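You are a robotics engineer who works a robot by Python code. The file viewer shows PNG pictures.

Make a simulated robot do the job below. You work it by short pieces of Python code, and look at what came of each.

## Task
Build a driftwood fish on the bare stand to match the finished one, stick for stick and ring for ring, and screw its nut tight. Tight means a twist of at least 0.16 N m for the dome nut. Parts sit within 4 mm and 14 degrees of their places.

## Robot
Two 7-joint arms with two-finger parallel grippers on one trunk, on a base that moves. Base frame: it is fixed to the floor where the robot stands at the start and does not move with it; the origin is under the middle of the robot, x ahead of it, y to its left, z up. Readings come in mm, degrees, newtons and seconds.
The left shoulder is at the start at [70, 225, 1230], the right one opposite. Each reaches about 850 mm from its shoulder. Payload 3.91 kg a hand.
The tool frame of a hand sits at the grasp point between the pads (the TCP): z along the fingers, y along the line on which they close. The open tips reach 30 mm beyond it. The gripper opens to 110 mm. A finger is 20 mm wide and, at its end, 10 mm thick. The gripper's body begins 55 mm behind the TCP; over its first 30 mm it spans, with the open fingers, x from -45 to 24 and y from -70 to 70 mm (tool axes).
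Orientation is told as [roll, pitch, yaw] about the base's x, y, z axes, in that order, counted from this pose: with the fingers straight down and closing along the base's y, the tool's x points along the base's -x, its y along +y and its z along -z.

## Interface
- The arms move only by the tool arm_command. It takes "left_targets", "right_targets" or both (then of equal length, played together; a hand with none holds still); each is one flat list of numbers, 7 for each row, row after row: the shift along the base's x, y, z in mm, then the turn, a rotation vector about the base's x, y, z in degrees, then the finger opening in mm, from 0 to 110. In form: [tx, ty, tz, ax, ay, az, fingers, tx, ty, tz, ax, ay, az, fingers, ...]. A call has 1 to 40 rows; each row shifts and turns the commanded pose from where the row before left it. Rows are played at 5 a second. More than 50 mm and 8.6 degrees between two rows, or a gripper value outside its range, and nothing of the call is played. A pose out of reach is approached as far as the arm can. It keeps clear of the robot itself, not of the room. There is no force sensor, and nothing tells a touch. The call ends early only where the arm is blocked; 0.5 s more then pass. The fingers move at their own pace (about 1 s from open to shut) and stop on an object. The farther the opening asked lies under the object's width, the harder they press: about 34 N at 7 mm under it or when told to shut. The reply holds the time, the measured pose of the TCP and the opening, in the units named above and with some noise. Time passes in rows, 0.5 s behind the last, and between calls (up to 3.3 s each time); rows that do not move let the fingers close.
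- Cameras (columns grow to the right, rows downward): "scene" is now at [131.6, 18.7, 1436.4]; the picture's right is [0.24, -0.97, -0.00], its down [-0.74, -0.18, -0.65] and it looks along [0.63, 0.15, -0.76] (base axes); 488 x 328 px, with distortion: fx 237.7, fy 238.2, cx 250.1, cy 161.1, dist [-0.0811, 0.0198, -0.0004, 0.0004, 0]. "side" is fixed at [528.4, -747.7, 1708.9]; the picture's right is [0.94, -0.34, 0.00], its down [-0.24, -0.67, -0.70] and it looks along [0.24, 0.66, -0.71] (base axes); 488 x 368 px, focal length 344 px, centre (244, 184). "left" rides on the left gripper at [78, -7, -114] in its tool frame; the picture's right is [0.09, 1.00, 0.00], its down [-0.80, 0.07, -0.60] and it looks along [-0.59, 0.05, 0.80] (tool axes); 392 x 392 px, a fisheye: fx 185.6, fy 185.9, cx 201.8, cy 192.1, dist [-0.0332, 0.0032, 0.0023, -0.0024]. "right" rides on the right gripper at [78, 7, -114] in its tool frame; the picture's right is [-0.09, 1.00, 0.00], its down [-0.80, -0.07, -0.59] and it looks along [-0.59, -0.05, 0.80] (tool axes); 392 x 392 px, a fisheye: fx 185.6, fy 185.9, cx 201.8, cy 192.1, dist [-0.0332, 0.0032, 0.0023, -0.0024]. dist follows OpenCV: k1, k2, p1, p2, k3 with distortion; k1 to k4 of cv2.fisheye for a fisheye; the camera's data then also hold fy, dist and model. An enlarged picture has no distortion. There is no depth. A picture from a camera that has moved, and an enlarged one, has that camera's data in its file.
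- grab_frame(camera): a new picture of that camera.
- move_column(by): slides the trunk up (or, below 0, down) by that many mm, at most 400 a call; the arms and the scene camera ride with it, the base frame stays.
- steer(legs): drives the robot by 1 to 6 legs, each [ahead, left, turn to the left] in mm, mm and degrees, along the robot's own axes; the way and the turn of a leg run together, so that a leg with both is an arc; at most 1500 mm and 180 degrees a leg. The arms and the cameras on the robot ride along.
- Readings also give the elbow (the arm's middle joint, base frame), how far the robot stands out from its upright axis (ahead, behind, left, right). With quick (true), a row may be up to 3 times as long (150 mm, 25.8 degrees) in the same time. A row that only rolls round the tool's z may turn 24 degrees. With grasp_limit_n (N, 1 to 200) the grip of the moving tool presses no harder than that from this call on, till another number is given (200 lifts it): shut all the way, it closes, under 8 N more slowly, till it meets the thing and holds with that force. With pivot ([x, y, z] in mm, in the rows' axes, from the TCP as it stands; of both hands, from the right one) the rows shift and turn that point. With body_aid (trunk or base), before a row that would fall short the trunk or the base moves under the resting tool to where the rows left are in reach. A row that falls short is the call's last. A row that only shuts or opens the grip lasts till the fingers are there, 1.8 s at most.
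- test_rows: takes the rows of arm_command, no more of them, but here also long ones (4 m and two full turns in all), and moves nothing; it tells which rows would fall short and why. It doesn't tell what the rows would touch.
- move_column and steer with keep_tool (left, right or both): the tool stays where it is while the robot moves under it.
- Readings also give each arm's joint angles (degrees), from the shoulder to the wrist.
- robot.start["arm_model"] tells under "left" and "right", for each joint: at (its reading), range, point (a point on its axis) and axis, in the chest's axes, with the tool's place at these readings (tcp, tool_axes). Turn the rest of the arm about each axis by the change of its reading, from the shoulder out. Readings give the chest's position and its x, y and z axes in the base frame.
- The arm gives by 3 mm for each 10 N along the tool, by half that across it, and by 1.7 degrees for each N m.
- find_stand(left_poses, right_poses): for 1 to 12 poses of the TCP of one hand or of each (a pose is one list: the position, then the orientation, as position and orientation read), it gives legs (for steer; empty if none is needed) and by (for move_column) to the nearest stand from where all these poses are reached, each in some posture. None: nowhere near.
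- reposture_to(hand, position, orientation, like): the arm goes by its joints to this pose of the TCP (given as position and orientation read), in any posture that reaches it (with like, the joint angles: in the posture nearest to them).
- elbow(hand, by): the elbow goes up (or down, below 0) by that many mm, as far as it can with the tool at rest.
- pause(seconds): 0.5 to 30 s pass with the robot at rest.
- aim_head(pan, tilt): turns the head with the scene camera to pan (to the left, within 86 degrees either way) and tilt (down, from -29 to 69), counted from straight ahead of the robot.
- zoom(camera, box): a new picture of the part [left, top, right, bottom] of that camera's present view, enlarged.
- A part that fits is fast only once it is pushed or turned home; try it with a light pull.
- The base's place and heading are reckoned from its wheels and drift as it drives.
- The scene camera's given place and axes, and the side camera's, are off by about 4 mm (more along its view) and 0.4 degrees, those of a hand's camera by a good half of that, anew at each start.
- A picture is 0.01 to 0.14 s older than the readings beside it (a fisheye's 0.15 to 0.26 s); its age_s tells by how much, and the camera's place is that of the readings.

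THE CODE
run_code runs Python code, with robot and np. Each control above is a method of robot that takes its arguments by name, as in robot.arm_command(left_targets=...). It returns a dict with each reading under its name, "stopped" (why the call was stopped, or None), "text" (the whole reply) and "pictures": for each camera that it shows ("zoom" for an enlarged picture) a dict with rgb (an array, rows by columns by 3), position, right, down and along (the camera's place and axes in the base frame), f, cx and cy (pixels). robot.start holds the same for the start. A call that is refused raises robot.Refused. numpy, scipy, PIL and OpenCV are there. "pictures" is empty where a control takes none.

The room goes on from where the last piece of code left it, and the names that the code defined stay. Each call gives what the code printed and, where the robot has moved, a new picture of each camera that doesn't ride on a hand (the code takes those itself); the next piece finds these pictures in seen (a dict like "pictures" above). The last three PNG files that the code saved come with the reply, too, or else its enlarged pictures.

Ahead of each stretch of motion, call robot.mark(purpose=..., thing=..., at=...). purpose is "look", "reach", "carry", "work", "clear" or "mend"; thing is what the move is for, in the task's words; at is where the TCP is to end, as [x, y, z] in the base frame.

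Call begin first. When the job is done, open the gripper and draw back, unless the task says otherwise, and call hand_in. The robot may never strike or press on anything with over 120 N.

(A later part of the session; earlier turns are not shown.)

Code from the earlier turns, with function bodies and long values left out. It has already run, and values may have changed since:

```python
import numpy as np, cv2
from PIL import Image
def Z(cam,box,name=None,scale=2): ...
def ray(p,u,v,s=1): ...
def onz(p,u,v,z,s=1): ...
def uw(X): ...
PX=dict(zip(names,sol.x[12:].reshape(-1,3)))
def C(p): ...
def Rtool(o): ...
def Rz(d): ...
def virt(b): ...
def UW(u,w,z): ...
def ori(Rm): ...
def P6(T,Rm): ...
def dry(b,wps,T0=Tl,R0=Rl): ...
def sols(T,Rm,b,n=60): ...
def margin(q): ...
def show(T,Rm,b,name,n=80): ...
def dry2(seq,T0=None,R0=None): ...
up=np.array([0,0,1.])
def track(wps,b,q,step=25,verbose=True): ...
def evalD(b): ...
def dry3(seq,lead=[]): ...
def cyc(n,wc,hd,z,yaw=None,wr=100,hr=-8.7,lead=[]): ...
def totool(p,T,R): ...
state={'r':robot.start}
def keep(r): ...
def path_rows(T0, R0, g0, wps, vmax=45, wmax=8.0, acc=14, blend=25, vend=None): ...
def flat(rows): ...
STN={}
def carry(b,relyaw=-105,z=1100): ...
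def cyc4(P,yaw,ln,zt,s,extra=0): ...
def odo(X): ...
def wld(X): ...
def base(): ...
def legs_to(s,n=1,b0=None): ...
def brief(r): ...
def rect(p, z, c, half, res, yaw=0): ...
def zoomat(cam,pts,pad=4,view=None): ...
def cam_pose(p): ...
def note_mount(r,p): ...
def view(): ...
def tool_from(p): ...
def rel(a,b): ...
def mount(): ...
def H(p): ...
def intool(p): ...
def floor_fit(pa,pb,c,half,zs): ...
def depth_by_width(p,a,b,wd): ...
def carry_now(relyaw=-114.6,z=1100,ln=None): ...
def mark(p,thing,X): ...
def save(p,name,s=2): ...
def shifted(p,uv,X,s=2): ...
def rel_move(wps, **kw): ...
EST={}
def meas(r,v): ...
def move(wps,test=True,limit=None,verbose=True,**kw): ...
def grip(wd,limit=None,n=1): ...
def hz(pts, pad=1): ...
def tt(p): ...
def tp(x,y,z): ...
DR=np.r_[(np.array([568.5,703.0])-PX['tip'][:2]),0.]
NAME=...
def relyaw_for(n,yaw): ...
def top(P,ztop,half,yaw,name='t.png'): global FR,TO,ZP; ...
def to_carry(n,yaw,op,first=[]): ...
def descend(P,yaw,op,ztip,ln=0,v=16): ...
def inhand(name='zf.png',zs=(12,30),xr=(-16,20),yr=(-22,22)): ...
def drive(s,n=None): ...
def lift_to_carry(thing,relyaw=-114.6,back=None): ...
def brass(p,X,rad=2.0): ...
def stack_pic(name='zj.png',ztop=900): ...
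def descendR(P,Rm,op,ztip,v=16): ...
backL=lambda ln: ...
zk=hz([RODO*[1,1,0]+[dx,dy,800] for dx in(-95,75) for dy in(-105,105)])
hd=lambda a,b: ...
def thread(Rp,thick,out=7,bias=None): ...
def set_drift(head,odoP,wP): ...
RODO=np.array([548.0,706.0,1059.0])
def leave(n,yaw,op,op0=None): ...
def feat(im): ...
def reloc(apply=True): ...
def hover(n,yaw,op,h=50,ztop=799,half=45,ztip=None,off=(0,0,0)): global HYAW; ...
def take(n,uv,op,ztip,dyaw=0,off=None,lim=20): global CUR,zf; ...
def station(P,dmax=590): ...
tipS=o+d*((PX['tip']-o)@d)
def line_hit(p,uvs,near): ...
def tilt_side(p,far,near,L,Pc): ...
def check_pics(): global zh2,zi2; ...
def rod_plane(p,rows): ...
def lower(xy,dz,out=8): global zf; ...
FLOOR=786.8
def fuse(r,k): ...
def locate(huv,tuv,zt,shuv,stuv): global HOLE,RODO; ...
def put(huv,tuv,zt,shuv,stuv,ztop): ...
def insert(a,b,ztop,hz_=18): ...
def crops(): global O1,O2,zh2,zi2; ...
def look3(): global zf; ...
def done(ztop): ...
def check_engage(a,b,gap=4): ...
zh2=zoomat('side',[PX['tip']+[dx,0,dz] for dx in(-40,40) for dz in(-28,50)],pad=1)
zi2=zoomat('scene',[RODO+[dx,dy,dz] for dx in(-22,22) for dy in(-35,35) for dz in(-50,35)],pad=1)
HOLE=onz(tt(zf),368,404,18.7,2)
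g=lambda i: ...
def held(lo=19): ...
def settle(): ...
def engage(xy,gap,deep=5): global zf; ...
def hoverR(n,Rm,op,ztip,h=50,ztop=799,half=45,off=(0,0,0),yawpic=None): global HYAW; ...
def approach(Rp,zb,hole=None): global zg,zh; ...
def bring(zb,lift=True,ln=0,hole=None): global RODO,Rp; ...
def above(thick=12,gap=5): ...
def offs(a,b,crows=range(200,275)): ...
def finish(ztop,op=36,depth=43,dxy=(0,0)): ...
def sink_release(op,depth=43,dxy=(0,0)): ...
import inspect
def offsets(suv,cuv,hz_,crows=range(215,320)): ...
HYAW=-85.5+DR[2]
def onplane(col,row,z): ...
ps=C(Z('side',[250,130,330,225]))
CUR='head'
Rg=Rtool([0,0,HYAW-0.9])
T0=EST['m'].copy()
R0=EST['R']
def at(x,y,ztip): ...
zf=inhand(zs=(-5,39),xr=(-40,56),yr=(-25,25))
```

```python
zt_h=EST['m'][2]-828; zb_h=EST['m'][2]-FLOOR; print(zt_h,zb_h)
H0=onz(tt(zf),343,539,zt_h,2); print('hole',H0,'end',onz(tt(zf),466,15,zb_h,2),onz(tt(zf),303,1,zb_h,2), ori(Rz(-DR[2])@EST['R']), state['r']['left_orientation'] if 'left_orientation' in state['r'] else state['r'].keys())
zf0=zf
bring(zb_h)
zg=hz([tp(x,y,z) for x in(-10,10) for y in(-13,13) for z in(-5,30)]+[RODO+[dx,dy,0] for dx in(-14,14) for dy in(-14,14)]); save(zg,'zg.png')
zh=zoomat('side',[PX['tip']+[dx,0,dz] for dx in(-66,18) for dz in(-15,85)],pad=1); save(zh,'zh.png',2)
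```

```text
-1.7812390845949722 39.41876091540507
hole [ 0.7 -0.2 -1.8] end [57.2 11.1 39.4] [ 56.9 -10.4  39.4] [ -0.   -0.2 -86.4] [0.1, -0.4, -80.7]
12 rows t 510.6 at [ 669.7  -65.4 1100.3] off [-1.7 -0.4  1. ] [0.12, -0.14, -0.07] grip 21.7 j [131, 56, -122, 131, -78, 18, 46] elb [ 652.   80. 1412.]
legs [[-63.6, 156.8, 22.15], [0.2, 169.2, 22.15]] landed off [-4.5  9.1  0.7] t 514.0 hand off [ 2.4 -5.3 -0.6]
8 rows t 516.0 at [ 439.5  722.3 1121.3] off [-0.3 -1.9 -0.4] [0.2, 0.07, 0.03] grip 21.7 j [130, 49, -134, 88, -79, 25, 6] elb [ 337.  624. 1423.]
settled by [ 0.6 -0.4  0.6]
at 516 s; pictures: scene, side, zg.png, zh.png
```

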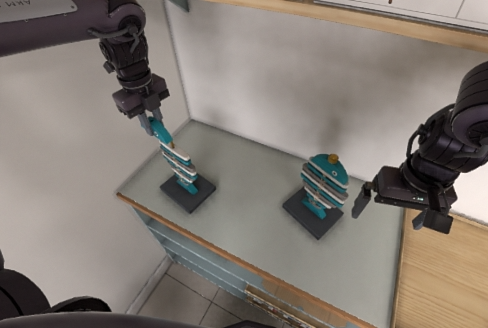

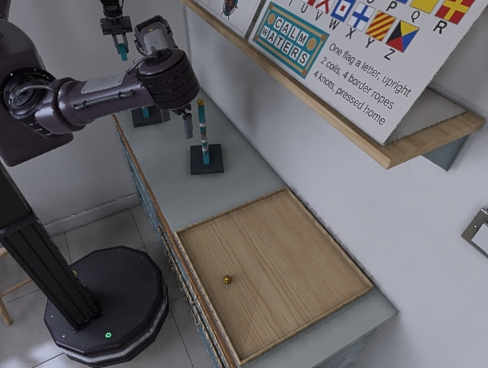

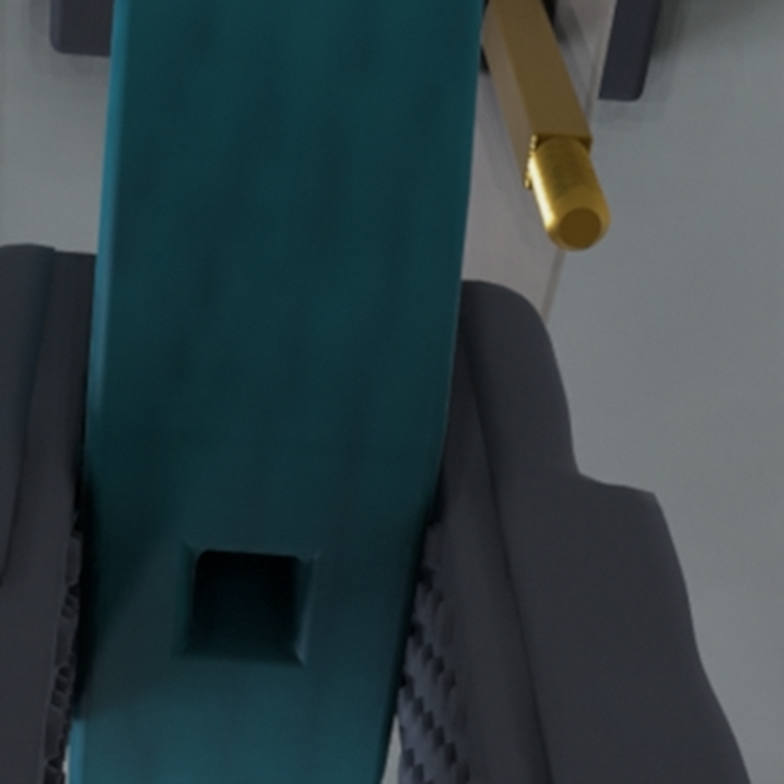

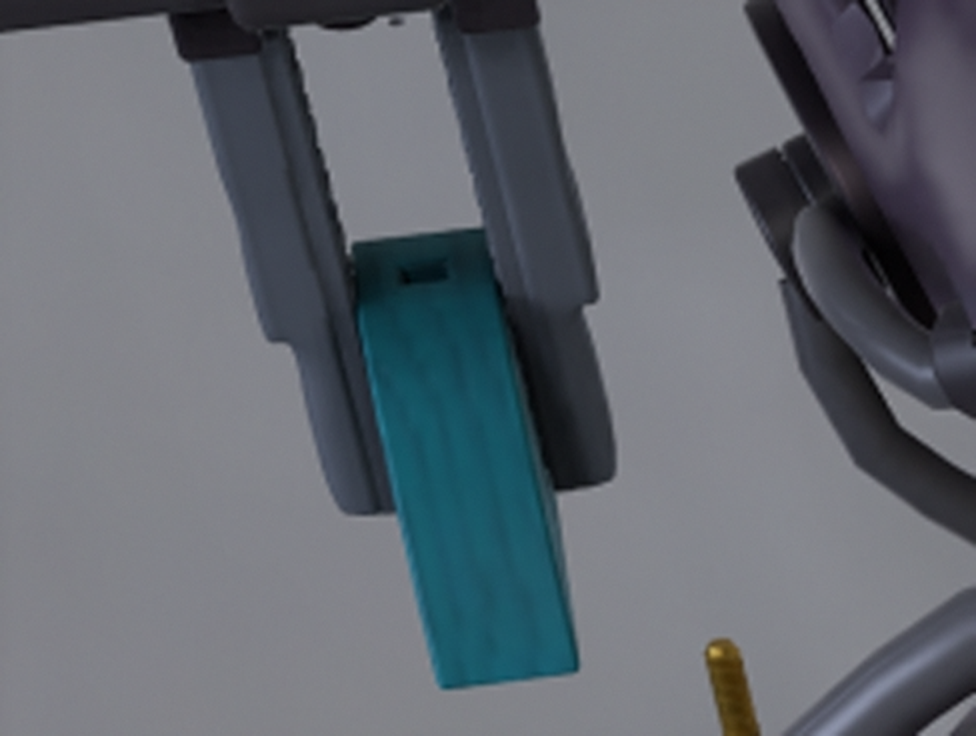

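```python
locate((246.5,603),(579,228),-1.8,(211.5,136),(360.8,323.3))
ze=hz([tp(x,y,z) for x in(40,62) for y in(-14,14) for z in(25,42)]); save(ze,'a.png')
zs=zoomat('scene',[tp(x,y,z) for x in(-60,60) for y in(-14,40) for z in(-10,110)]); save(zs,'b.png')
```

```text
first z 1055.6
hole [ 1.9 -0.1 -3.3] tip [ 470.8  724.3 1057.2] [0.25, 0.25] moved [-1.8 -0.8 -0.8]
at 516 s; pictures: a.png, b.png
```

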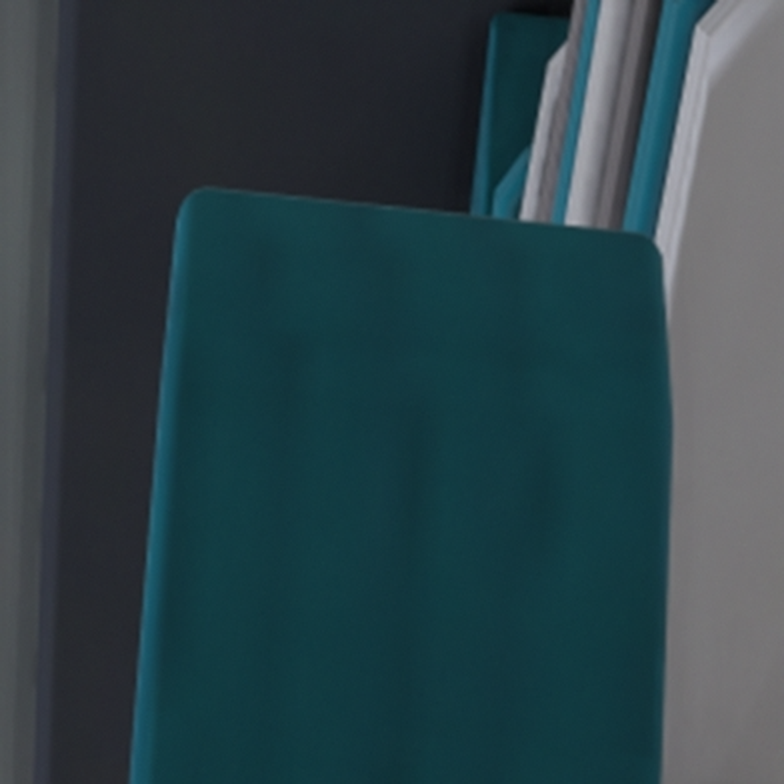

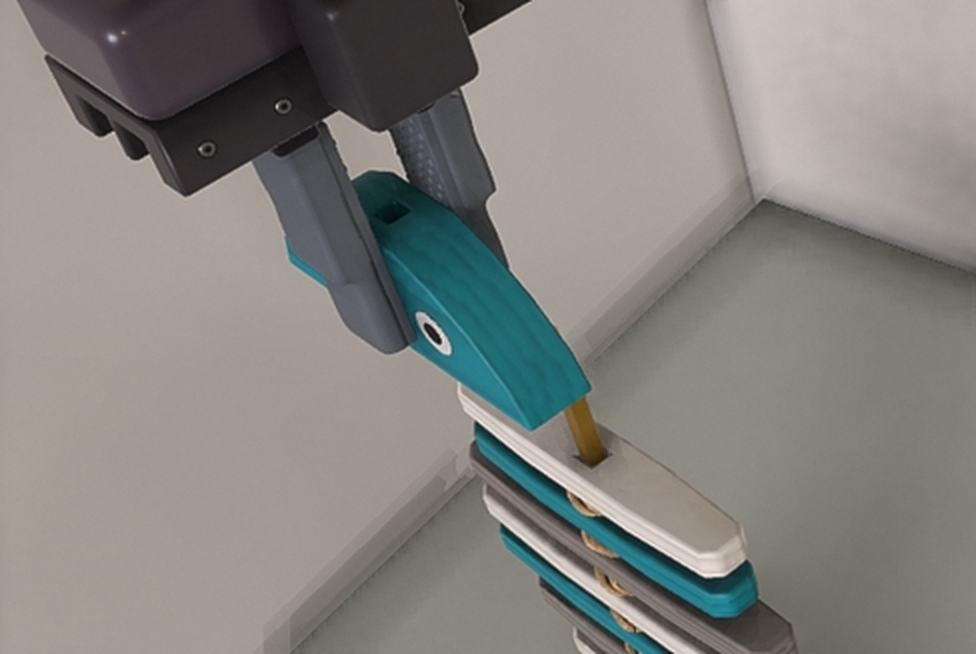

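```python
print(onz(tt(ze),419.5,210,39.4,2), onz(tt(zg),246.5,603,-1.8,2))
BIAS=np.array([0,0.4,0]); above(41.2,5)
print(EST['m']+EST['R']@HOLE-RODO)
zk=zoomat('side',[PX['tip']+[dx,0,dz] for dx in(-30,25) for dz in(-30,55)],pad=1); save(zk,'a.png',2)
zs=zoomat('scene',[tp(x,y,z) for x in(-60,60) for y in(-14,14) for z in(-10,105)]); save(zs,'b.png')
```

```text
[57.3 -0.2 39.4] [ 0.9 -0.  -1.8]
5 rows t 518.4 at [ 471.1  722.7 1100.4] off [ 0.4 -0.   1. ] [0.15, 0.1, 0.02] grip 21.7 j [125, 44, -134, 82, -74, 26, 7] elb [ 373.  610. 1417.]
settled by [0.  0.1 0.2]
Traceback (most recent call last):
  File "code156", line 2, in <module>
    BIAS=np.array([0,0.4,0]); above(41.2,5)
                              ~~~~~^^^^^^^^
  File "code115", line 5, in above
    look3()
    ~~~~~^^
  File "code81", line 8, in look3
    crops(); zf=hz([EST['T']+EST['R']@(HOLE+[x,y,z]) for x in(-7,7) for y in(-7,7) for z in(0,10)])
    ~~~~~^^
  File "code72", line 18, in crops
    ims=[cv2.resize(p['rgb'][o[1]:o[1]+120,o[0]:o[0]+120],(480,480),interpolation=cv2.INTER_CUBIC) for p,o in((zh2,O1),(zi2,O2))]
         ~~~~~~~~~~^^^^^^^^^^^^^^^^^^^^^^^^^^^^^^^^^^^^^^^^^^^^^^^^^^^^^^^^^^^^^^^^^^^^^^^^^^^^^^^
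cv2.error: OpenCV(4.12.0) /io/opencv/modules/imgproc/src/resize.cpp:4208: error: (-215:Assertion failed) !ssize.empty() in function 'resize'
at 519 s; pictures: scene, side, 1229_zoom.png, 1231_zoom.png
```

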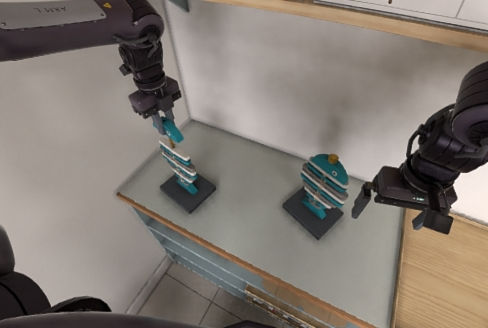

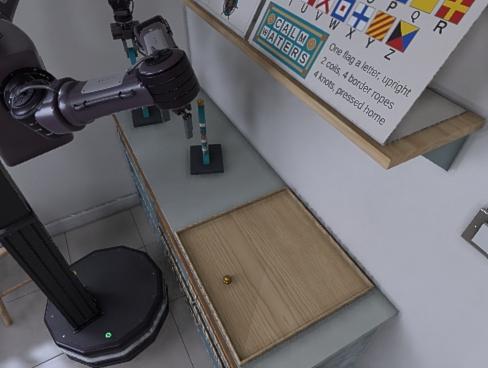

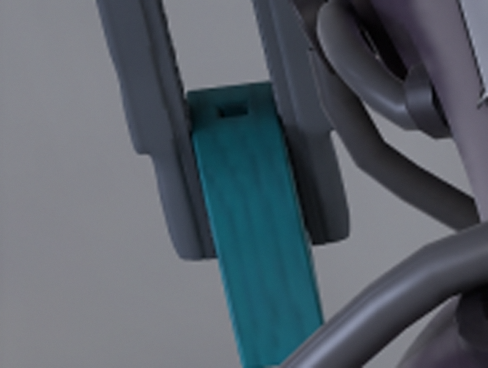

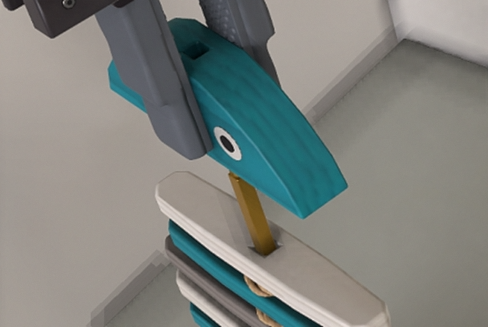

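```python
print(EST['m']+EST['R']@HOLE-RODO)
a=cv2.resize(zh2['rgb'][50:170,172:292],(720,720),interpolation=cv2.INTER_CUBIC); b=cv2.resize(zi2['rgb'][0:120,136:256],(720,720),interpolation=cv2.INTER_CUBIC)
Image.fromarray(np.hstack([a,b])).save('a.png'); save(zi2,'b.png')
pts,az,el=rod_plane(zi2,range(170,255)); print(np.array(pts)[::4].round(1).tolist(), np.degrees(az[::4]).round(3))
```

```text
[ 0.4  0.4 47.4]
[[231.0, 173.5], [234.3, 177.5], [237.9, 181.5], [241.5, 185.5], [244.6, 189.5], [246.4, 193.5], [247.6, 197.5], [249.2, 201.5], [250.6, 205.5], [252.1, 209.5], [253.5, 213.5], [255.1, 217.5], [256.6, 221.5], [258.0, 225.5], [259.5, 229.5], [260.9, 233.5], [262.4, 237.5], [263.8, 241.5], [265.2, 245.5], [266.1, 249.5], [265.8, 253.5]] [67.4 67.4 67.3 67.2 67.1 67.1 67.1 67.1 67.1 67.1 67.1 67.1 67.1 67.1
 67.1 67.1 67.1 67.1 67.1 67.1 67.2]
at 519 s; pictures: a.png, b.png
```

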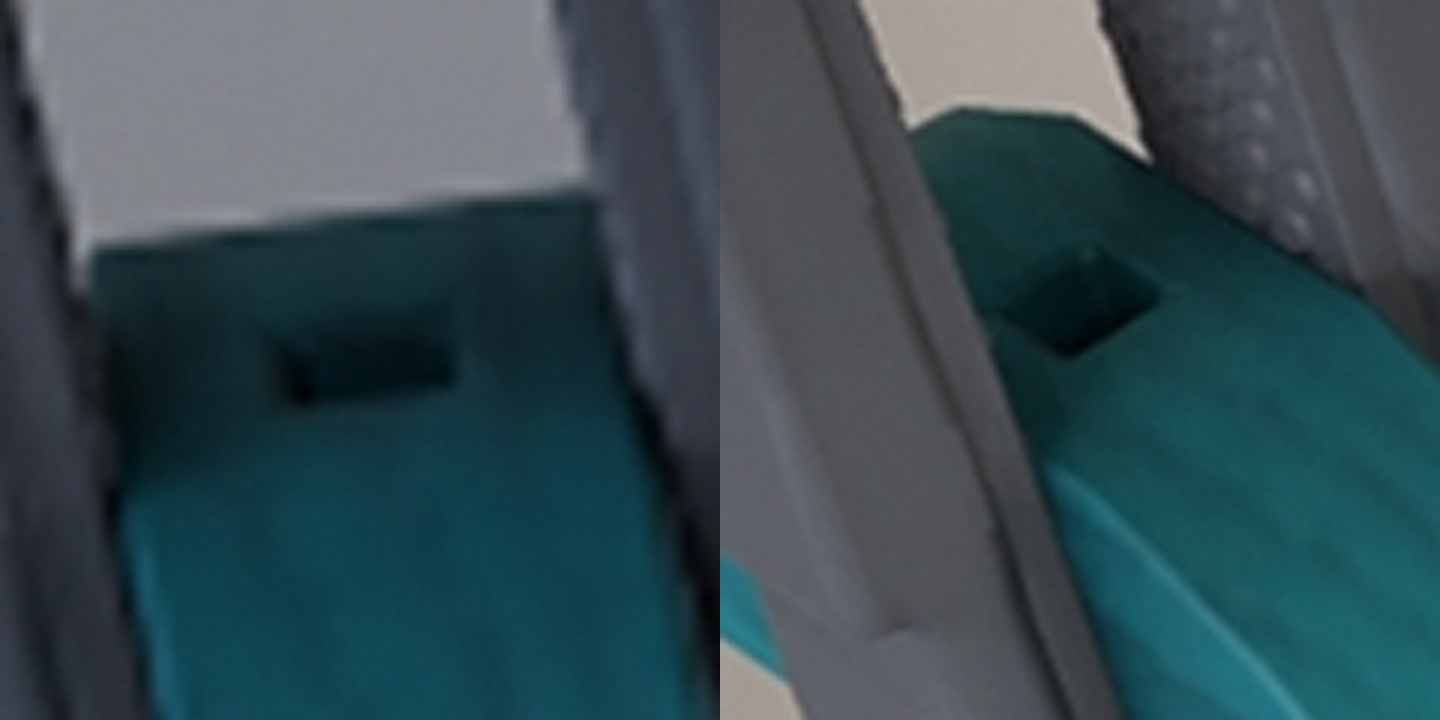

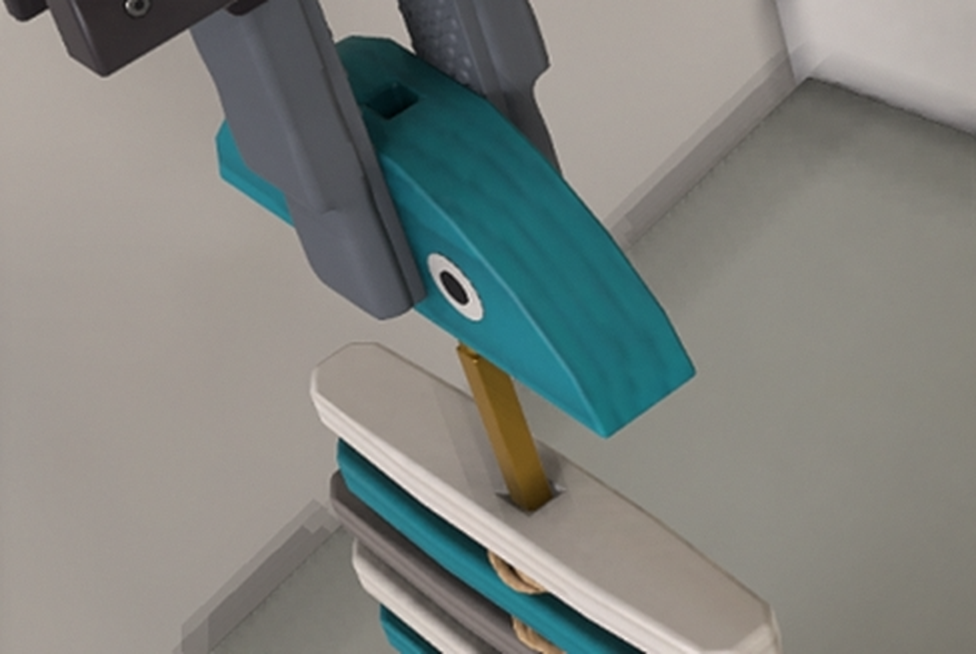

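```python
xy=offsets((465.6,218.6),(392.4,100.6),47.4,range(196,246))
pts,az,el=rod_plane(zi2,range(196,246)); o=np.array(zi2['position']); a1=np.median(az); D=np.linalg.norm((RODO-o)[:2])
for zb in (1062,1064):
    A=onz(zi2,220,178,zb,2); B=onz(zi2,696,375,zb,2); Cc=onz(zi2,606,438,zb,2); M=(A+B)/2
    print(A,B,Cc,'len',np.linalg.norm(A-Cc).round(1),'wid',np.linalg.norm(B-Cc).round(1),'yaw',np.degrees(np.arctan2(*(A-Cc)[1::-1])).round(1),'lateral',((np.arctan2(*(M-o)[1::-1])-a1)*D).round(2),'M',M-RODO)
print('shoulder',onz(zi2,470,353,1043,2)-RODO,'stick hole',onz(zi2,532,490,998.5,2)-RODO, ori(EST['R']), state['r']['left_orientation'])
```

```text
laterals -0.44 -0.39 hole - rod [0.4 0. ] height over tip 45.0 expected 47.4
[ 454.4  785.3 1062. ] [ 481.8  673.7 1062. ] [ 461.   672.8 1062. ] len 112.7 wid 20.8 yaw 93.3 lateral 0.11 M [-2.7  5.2  4.8]
[ 453.6  782.8 1064. ] [ 480.8  671.7 1064. ] [ 460.1  670.8 1064. ] len 112.2 wid 20.7 yaw 93.3 lateral 0.11 M [-3.6  3.   6.8]
shoulder [ -4.6   5.1 -14.2] stick hole [ -0.2   9.9 -58.7] [ -0.    0.1 -87.2] [0.0, 0.2, -87.2]
at 519 s; pictures: none, as the robot has not moved
```

```python
ok=engage(np.array([0.3,0.0]),4.2); print(ok)
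zh2=zoomat('side',[PX['tip']+[dx,0,dz] for dx in(-30,25) for dz in(-10,55)],pad=1); save(zh2,'a.png',2)
zi2=zoomat('scene',[tp(x,y,z) for x in(-60,60) for y in(-14,14) for z in(-10,100)]); save(zi2,'b.png')
```

```text
off [-0.4  1.   0.6] went down 9.3 of 9.2
True
at 520 s; pictures: scene, side, zf.png, a.png, b.png
```

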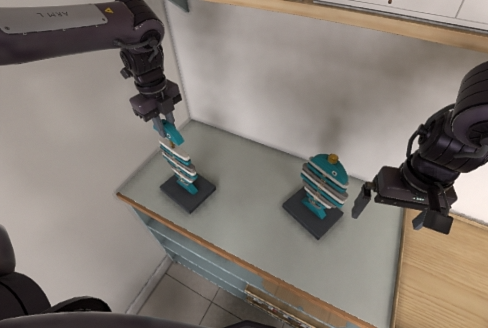

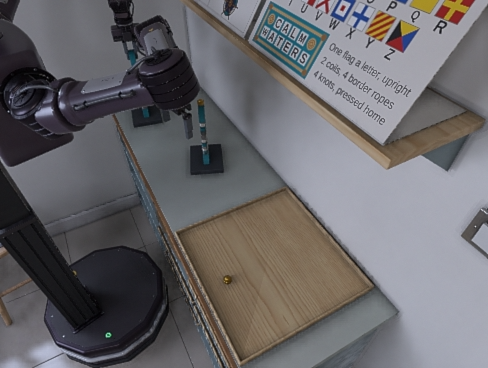

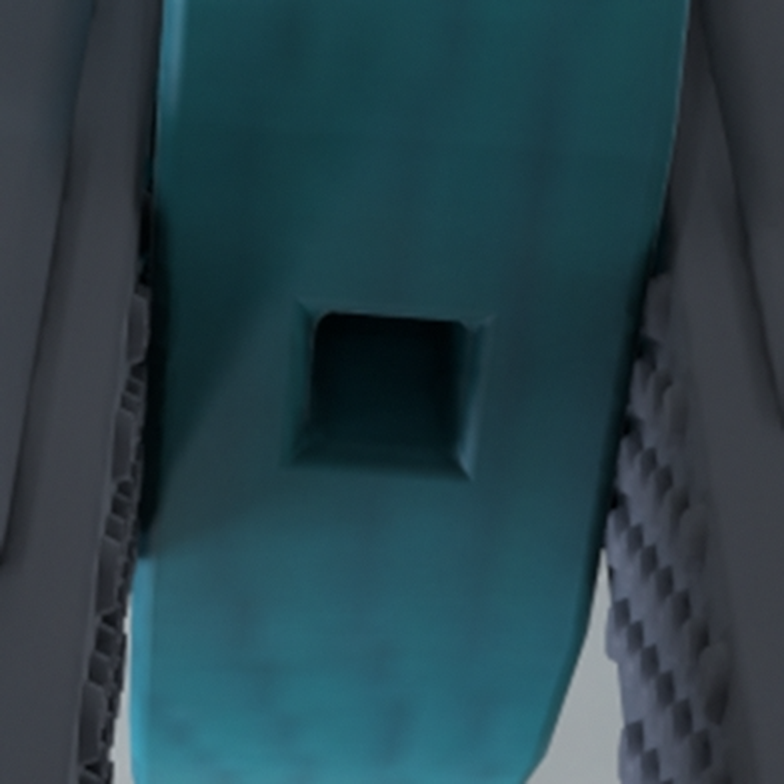

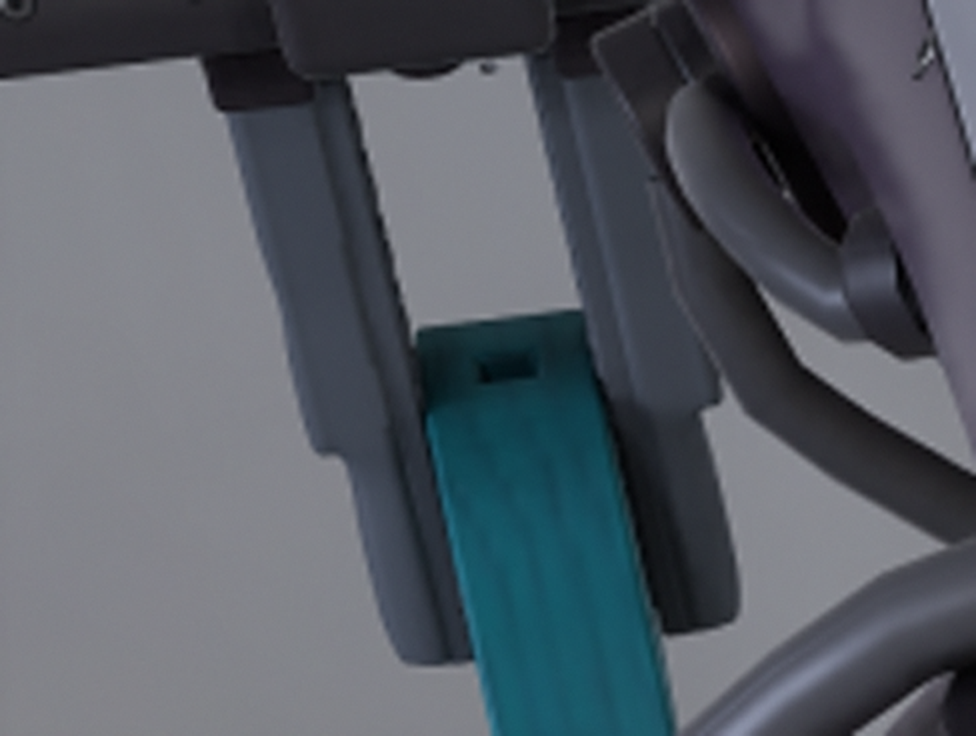

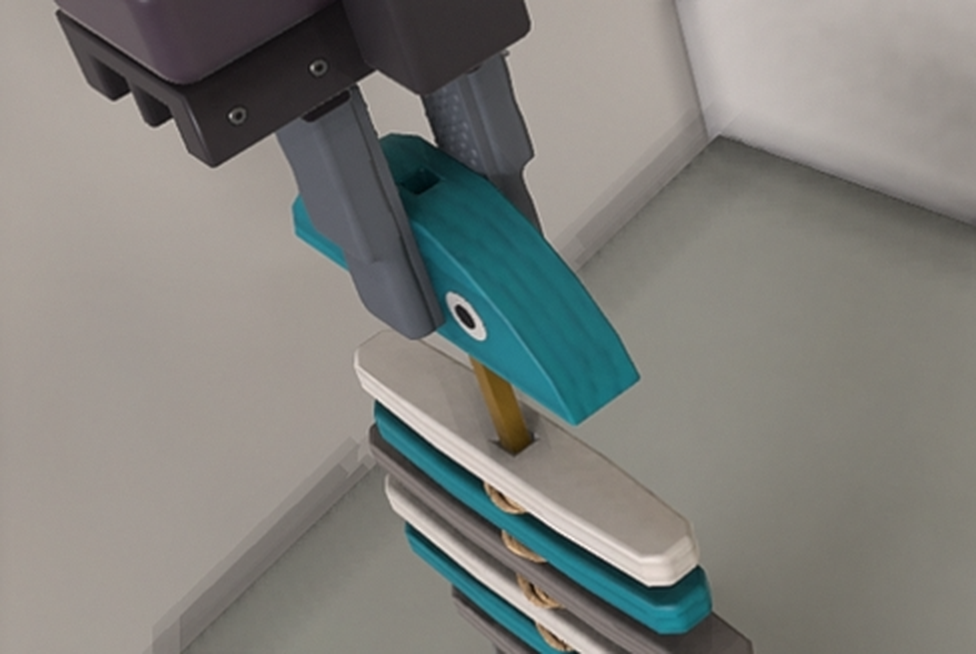

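```python
o,d=ray(C(zh2),506,367,2); P=o+d*(tipS[1]-o[1])/d[1]; print('side: top over tip',P-tipS)
Ph=EST['m']+EST['R']@HOLE
q,e=shifted(zi2,(417,180),Ph,2); o,d=ray(q,515,441,2); t=((Ph-o)[:2]@d[:2])/(d[:2]@d[:2]); S=o+t*d; print(Ph,S,'drop',Ph[2]-41.2-S[2])
```

```text
side: top over tip [-0.5  0.  36.3]
[ 470.3  725.7 1095.3] [ 471.1  725.4 1002.6] drop 51.51690180380365
at 520 s; pictures: none, as the robot has not moved
```

```python
dep=RODO[2]-(EST['T'][2]-48); print(dep)
mark('carry',CUR,RODO+[0,0,-dep]); RODO[:2]=(EST['T']+EST['R']@HOLE)[:2]; finish(1040,depth=dep)
```

```text
13.732952947640115
sank 47.1 of 48.0
grip 35.6 t 522.7 off [-1.1  0.4 -0.2]
DR [-20.9 -30.8   5.8]
at 523 s; pictures: scene, side, zj.png
```

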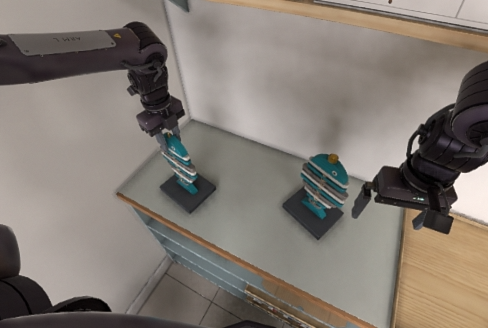

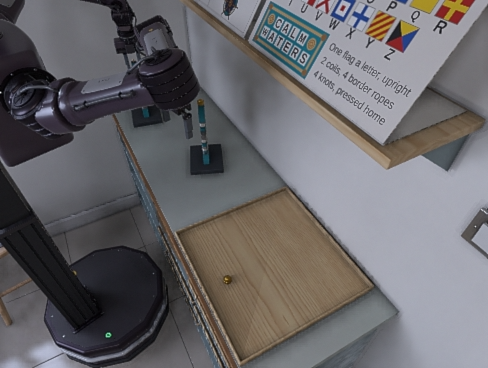

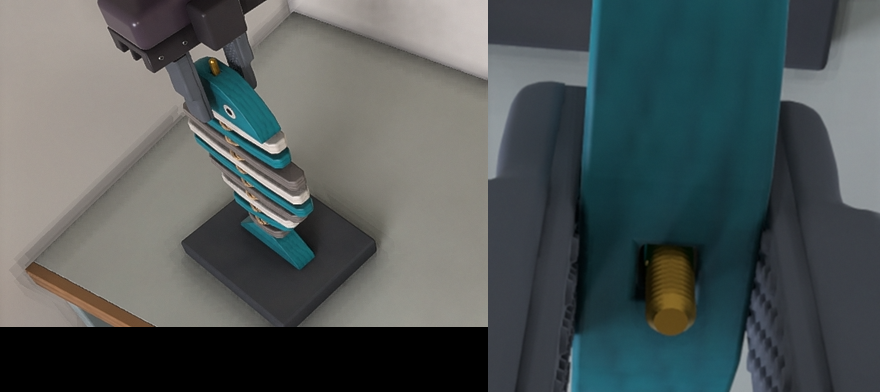

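```python
zt1=hz([RODO+[dx,dy,dz] for dx in(-8,8) for dy in(-8,8) for dz in(-18,2)]); save(zt1,'a.png')
pm=zoomat('side',[PX['mnut']+[dx,0,dz] for dx in(-22,22) for dz in(-35,12)],pad=1); pn=zoomat('side',[PX['nut']+[dx,dy,dz] for dx in(-22,22) for dy in (-15,15) for dz in(-15,12)],pad=1)
Image.fromarray(np.hstack([cv2.resize(p['rgb'],None,fx=1.5,fy=1.5,interpolation=cv2.INTER_CUBIC) for p in (pm,pn)])).save('b.png')
pq=zoomat('scene',[odo(PX['mnut'])+[dx,dy,dz] for dx in(-22,22) for dy in(-22,22) for dz in(-30,10)],pad=1); save(pq,'c.png')
print(PX['mnut'],PX['nut'],PX['tip'],STN['nut'])
```

```text
[ 743.8  294.7 1070.5] [ 656.3 -250.9  803. ] [ 563.3  701.1 1064.2] ((220, -170, -36), -21, 473)
at 523 s; pictures: a.png, b.png, c.png
```

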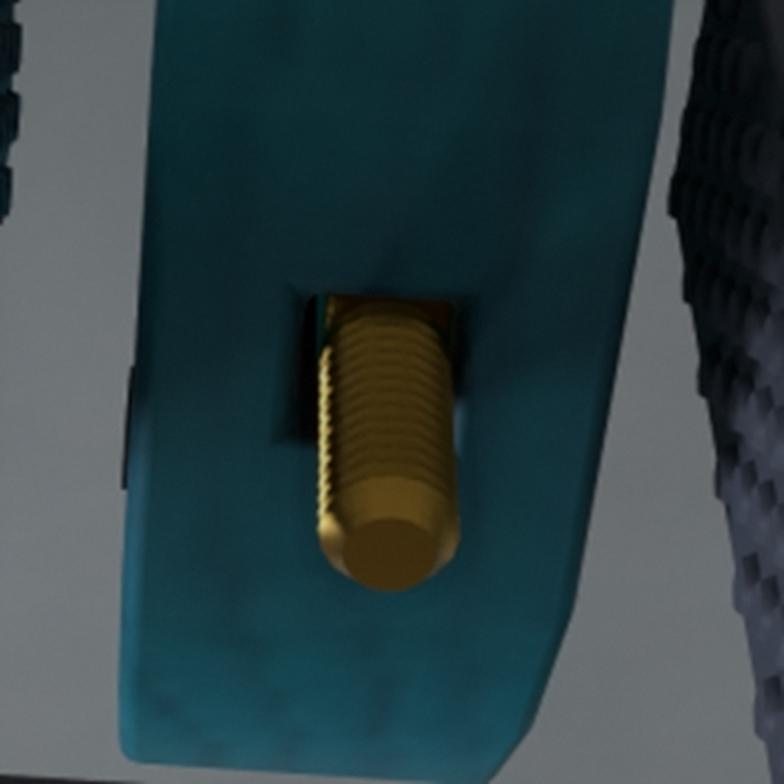

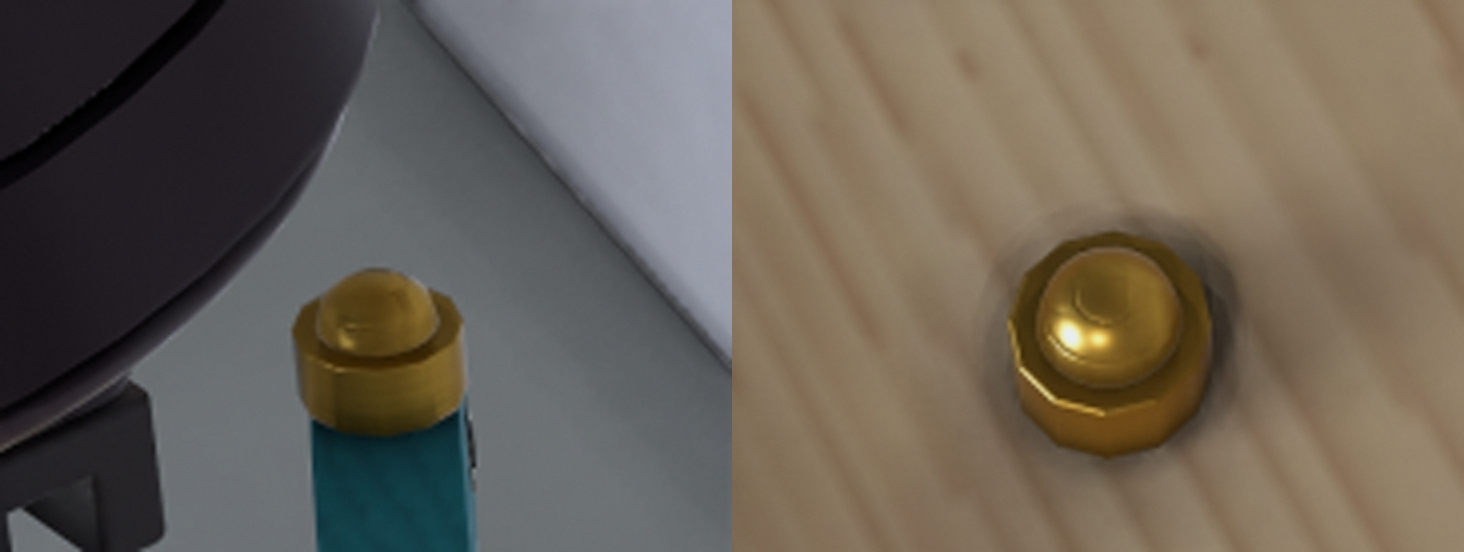

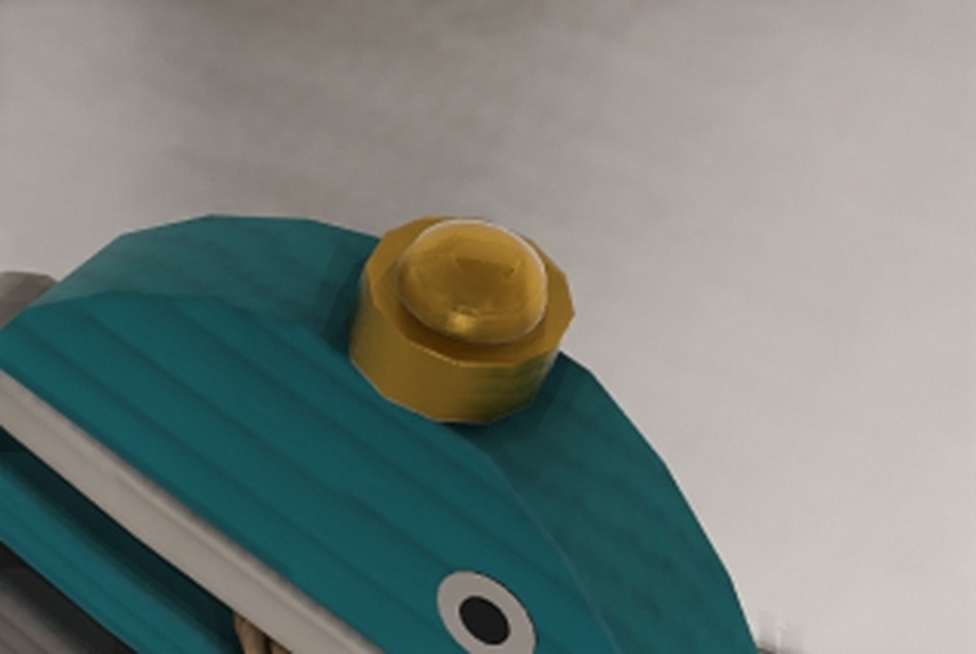

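```python
q=C(pn); f_=lambda u,v,z:onz(q,(u-732)/1.5,v/1.5,z,1)
for h in (11,12,13):
    Vt=np.array([f_(u,v,FLOOR+h) for u,v in [(1101,414),(1053,401),(1019,366),(1008,320),(1111,231),(1163,243),(1200,279),(1213,324)]]); Vb=np.array([f_(u,v,FLOOR) for u,v in [(1107,458),(1058,444),(1160,446)]])
    A=np.c_[2*Vt[:,:2],np.ones(len(Vt))]; s=np.linalg.lstsq(A,(Vt[:,:2]**2).sum(1),rcond=None)[0]; c=s[:2]; r_=np.sqrt(s[2]+c@c)
    print(h,c,r_,'ang',np.degrees(np.arctan2(*(Vt[:,:2]-c).T[::-1])).round(0)%30,'bottom-top',(Vb[0]-Vt[0]).round(1),(Vb[1]-Vt[1]).round(1))
print(robot.test_rows(left_targets=[0,0,50,0,0,0,36]+[0,0,0,0,0,24,36]*6)['text'])
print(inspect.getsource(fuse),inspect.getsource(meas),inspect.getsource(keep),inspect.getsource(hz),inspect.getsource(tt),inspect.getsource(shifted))
```

```text
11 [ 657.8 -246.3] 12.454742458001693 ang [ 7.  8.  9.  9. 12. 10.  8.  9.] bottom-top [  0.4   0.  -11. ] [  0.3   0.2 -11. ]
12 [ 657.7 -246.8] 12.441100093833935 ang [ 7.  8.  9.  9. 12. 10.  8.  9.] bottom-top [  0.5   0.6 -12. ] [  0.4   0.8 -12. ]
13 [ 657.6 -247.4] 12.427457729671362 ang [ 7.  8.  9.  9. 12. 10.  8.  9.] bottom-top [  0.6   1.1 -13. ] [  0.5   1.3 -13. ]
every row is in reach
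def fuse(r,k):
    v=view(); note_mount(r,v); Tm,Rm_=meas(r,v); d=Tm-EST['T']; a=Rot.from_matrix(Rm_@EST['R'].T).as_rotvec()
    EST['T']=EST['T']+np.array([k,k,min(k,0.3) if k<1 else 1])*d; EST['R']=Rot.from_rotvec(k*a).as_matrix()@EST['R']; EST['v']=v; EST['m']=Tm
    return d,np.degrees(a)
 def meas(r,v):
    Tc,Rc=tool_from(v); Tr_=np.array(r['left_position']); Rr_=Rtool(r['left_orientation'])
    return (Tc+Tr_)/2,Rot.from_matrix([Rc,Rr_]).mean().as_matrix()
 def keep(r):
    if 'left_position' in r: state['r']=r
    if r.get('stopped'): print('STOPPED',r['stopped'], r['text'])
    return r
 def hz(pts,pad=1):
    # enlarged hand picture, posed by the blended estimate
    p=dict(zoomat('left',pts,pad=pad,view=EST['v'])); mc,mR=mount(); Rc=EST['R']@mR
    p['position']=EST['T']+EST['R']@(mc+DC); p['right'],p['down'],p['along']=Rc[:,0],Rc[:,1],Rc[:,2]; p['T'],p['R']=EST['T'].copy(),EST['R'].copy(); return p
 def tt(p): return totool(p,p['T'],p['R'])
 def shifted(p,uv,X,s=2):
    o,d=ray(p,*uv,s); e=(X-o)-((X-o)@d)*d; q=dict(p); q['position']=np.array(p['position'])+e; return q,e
at 523 s; pictures: scene, side
```

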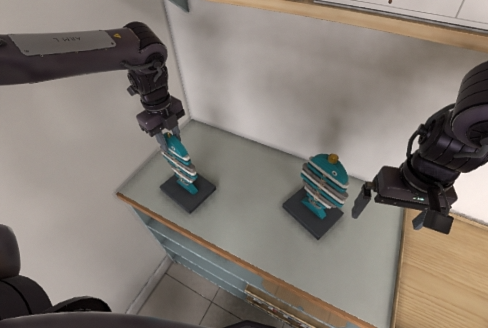

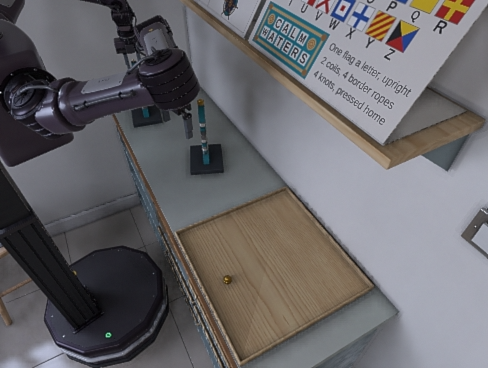

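```python
PX['nut']=np.array([657.8,-246.3,FLOOR+10.7])
leave('nut',-66,36); hover('nut',-66,36,h=45,ztop=FLOOR+10.7,half=28,ztip=789)
```

```text
14 rows t 526.0 at [ 373.1  531.4 1100.1] off [1.5 0.2 0.4] [0.32, 0.05, -0.16] grip 35.6 j [131, 56, -122, 130, -79, 18, 119] elb [ 313.  643. 1409.]
legs [[-0.8, -156.0, -24.8], [64.7, -141.9, -24.8]] landed off [ 1.4 -9.8  0.4] t 529.5 hand off [ 2.8  0.2 -0.5]
reloc shift [1.4 2.4 0. ] turn 0.4 score 0.73
DR [-20.4 -34.1   6.2]
9 rows t 532.4 at [ 660.5 -206.8  863.9] off [ 0.6  1.7 -0.4] [0.06, -0.06, -0.13] grip 35.6 j [91, 23, -125, 101, -56, -5, 127] elb [ 694. -122. 1290.]
mm per px 0.07777777777777778
at 532 s; pictures: scene, side, t.png
```

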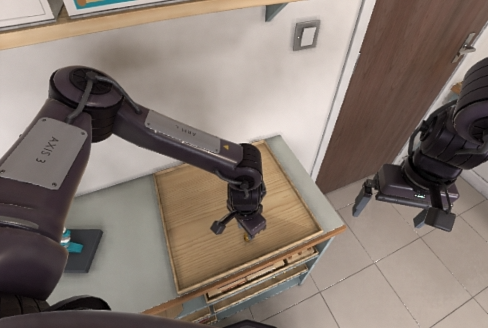

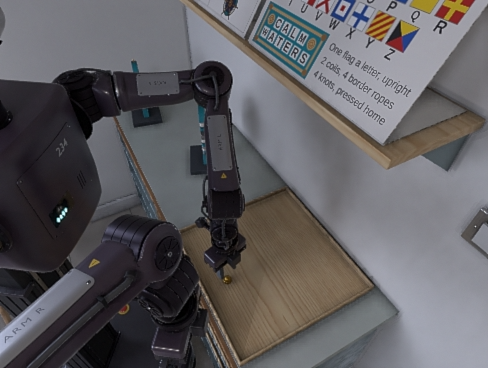

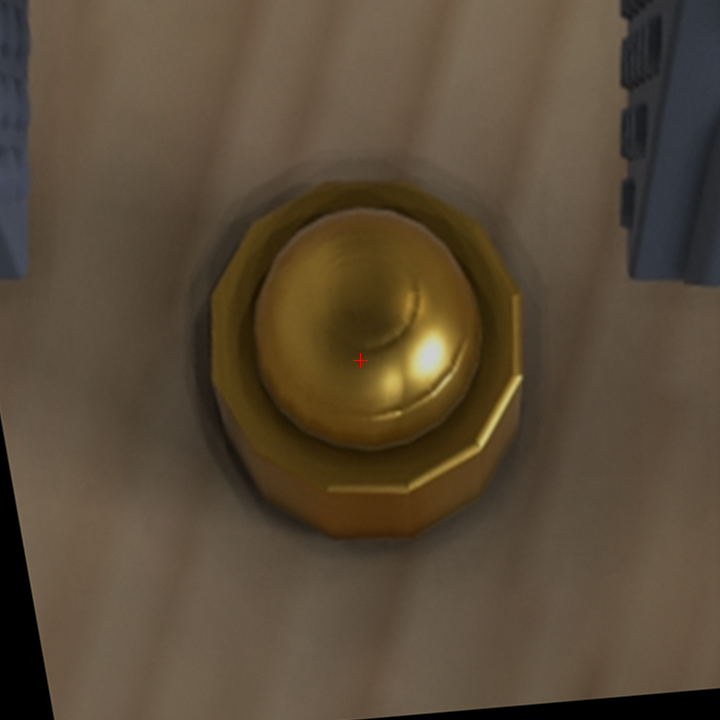

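```python
CUR=NAME['nut']; Pg=TO(366.5,337); print((Pg-odo(PX['nut']))[:2])
descend(Pg,HYAW+0.3,36,789.2)
zf=inhand(zs=(10,32),xr=(-16,16),yr=(-20,20)); print(EST['R'].T@(Pg-EST['m']), EST['m'])
```

```text
[ 0.5 -1.8]
4 rows t 533.7 at [ 660.5 -209.5  818.7] off [-0.3  0.7 -1.7] [0.19, -0.0, 0.09] grip 35.6 j [84, 21, -124, 93, -54, -8, 123] elb [ 692. -125. 1254.]
[-0.8 -0.1 20. ] [ 660.3 -208.9  817.5]
at 534 s; pictures: scene, side, zf.png
```

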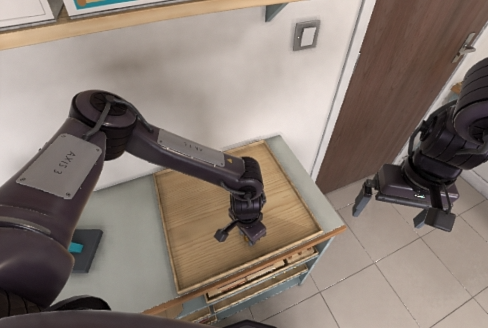

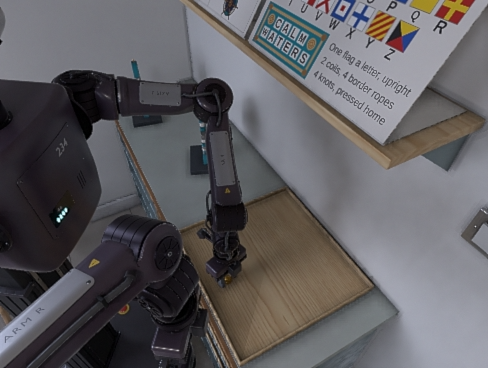

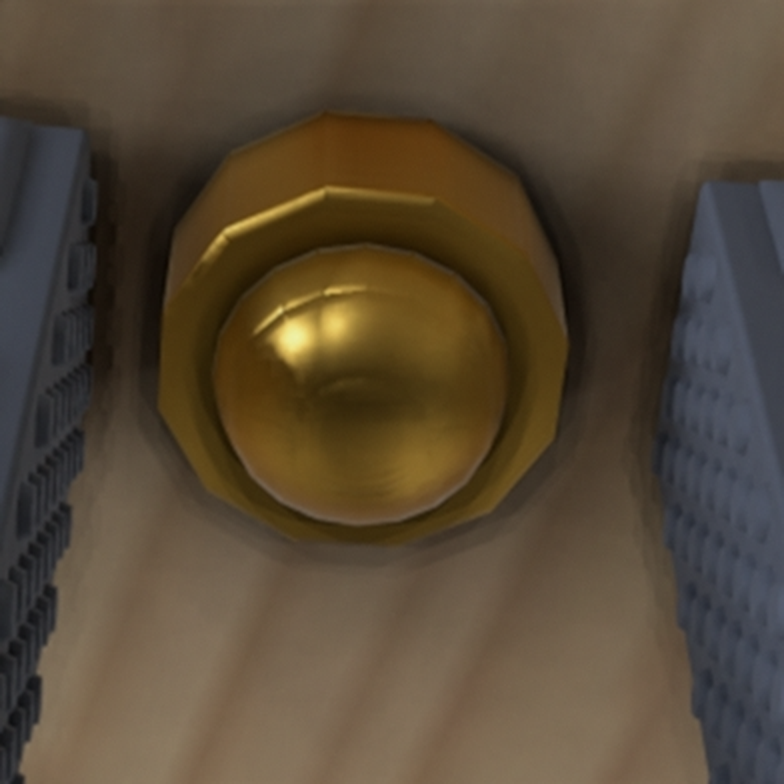

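```python
def polyfit12(p,uvs,s=2,R0=12.42):
    t=tt(p); z=20.
    for i in range(4):
        V=np.array([onz(t,u,v,z,s) for u,v in uvs]); A=np.c_[2*V[:,:2],np.ones(len(V))]; so=np.linalg.lstsq(A,(V[:,:2]**2).sum(1),rcond=None)[0]; c=so[:2]; r_=np.sqrt(so[2]+c@c)
        if i==0: print('at z=20',c,round(r_,2))
        z=-114+(z+114)*R0/r_
    ang=np.degrees(np.angle(np.exp(12j*np.arctan2(*(V[:,:2]-c).T[::-1])).mean()))/12
    return c,z,ang
print(polyfit12(zf,[(328,188),(438,197),(525,257),(568,343),(557,437),(492,510),(395,543),(294,538),(208,488),(160,403),(166,310),(226,230)]))
```

```text
at z=20 [ 0.2 -1.4] 12.34
(array([-0.3, -1.3]), np.float64(20.80006008137366), np.float64(-14.605177482455666))
at 534 s; pictures: none, as the robot has not moved
```

```python
r=keep(robot.arm_command(left_targets=[0,0,1.0,0,0,0,36, 0,0,0,0,0,0,0],grasp_limit_n=20)); EST['T']=EST['T']+1.0*up; print(fuse(r,0.3),r['left_gripper_width'],EST['m'])
zf=inhand(zs=(10,32),xr=(-16,16),yr=(-20,20))
```

```text
(array([-0.1,  1.1, -0.5]), array([-0. ,  0.1,  0.1])) 22.8 [ 660.4 -208.3  819.2]
at 535 s; pictures: scene, side, zf.png
```

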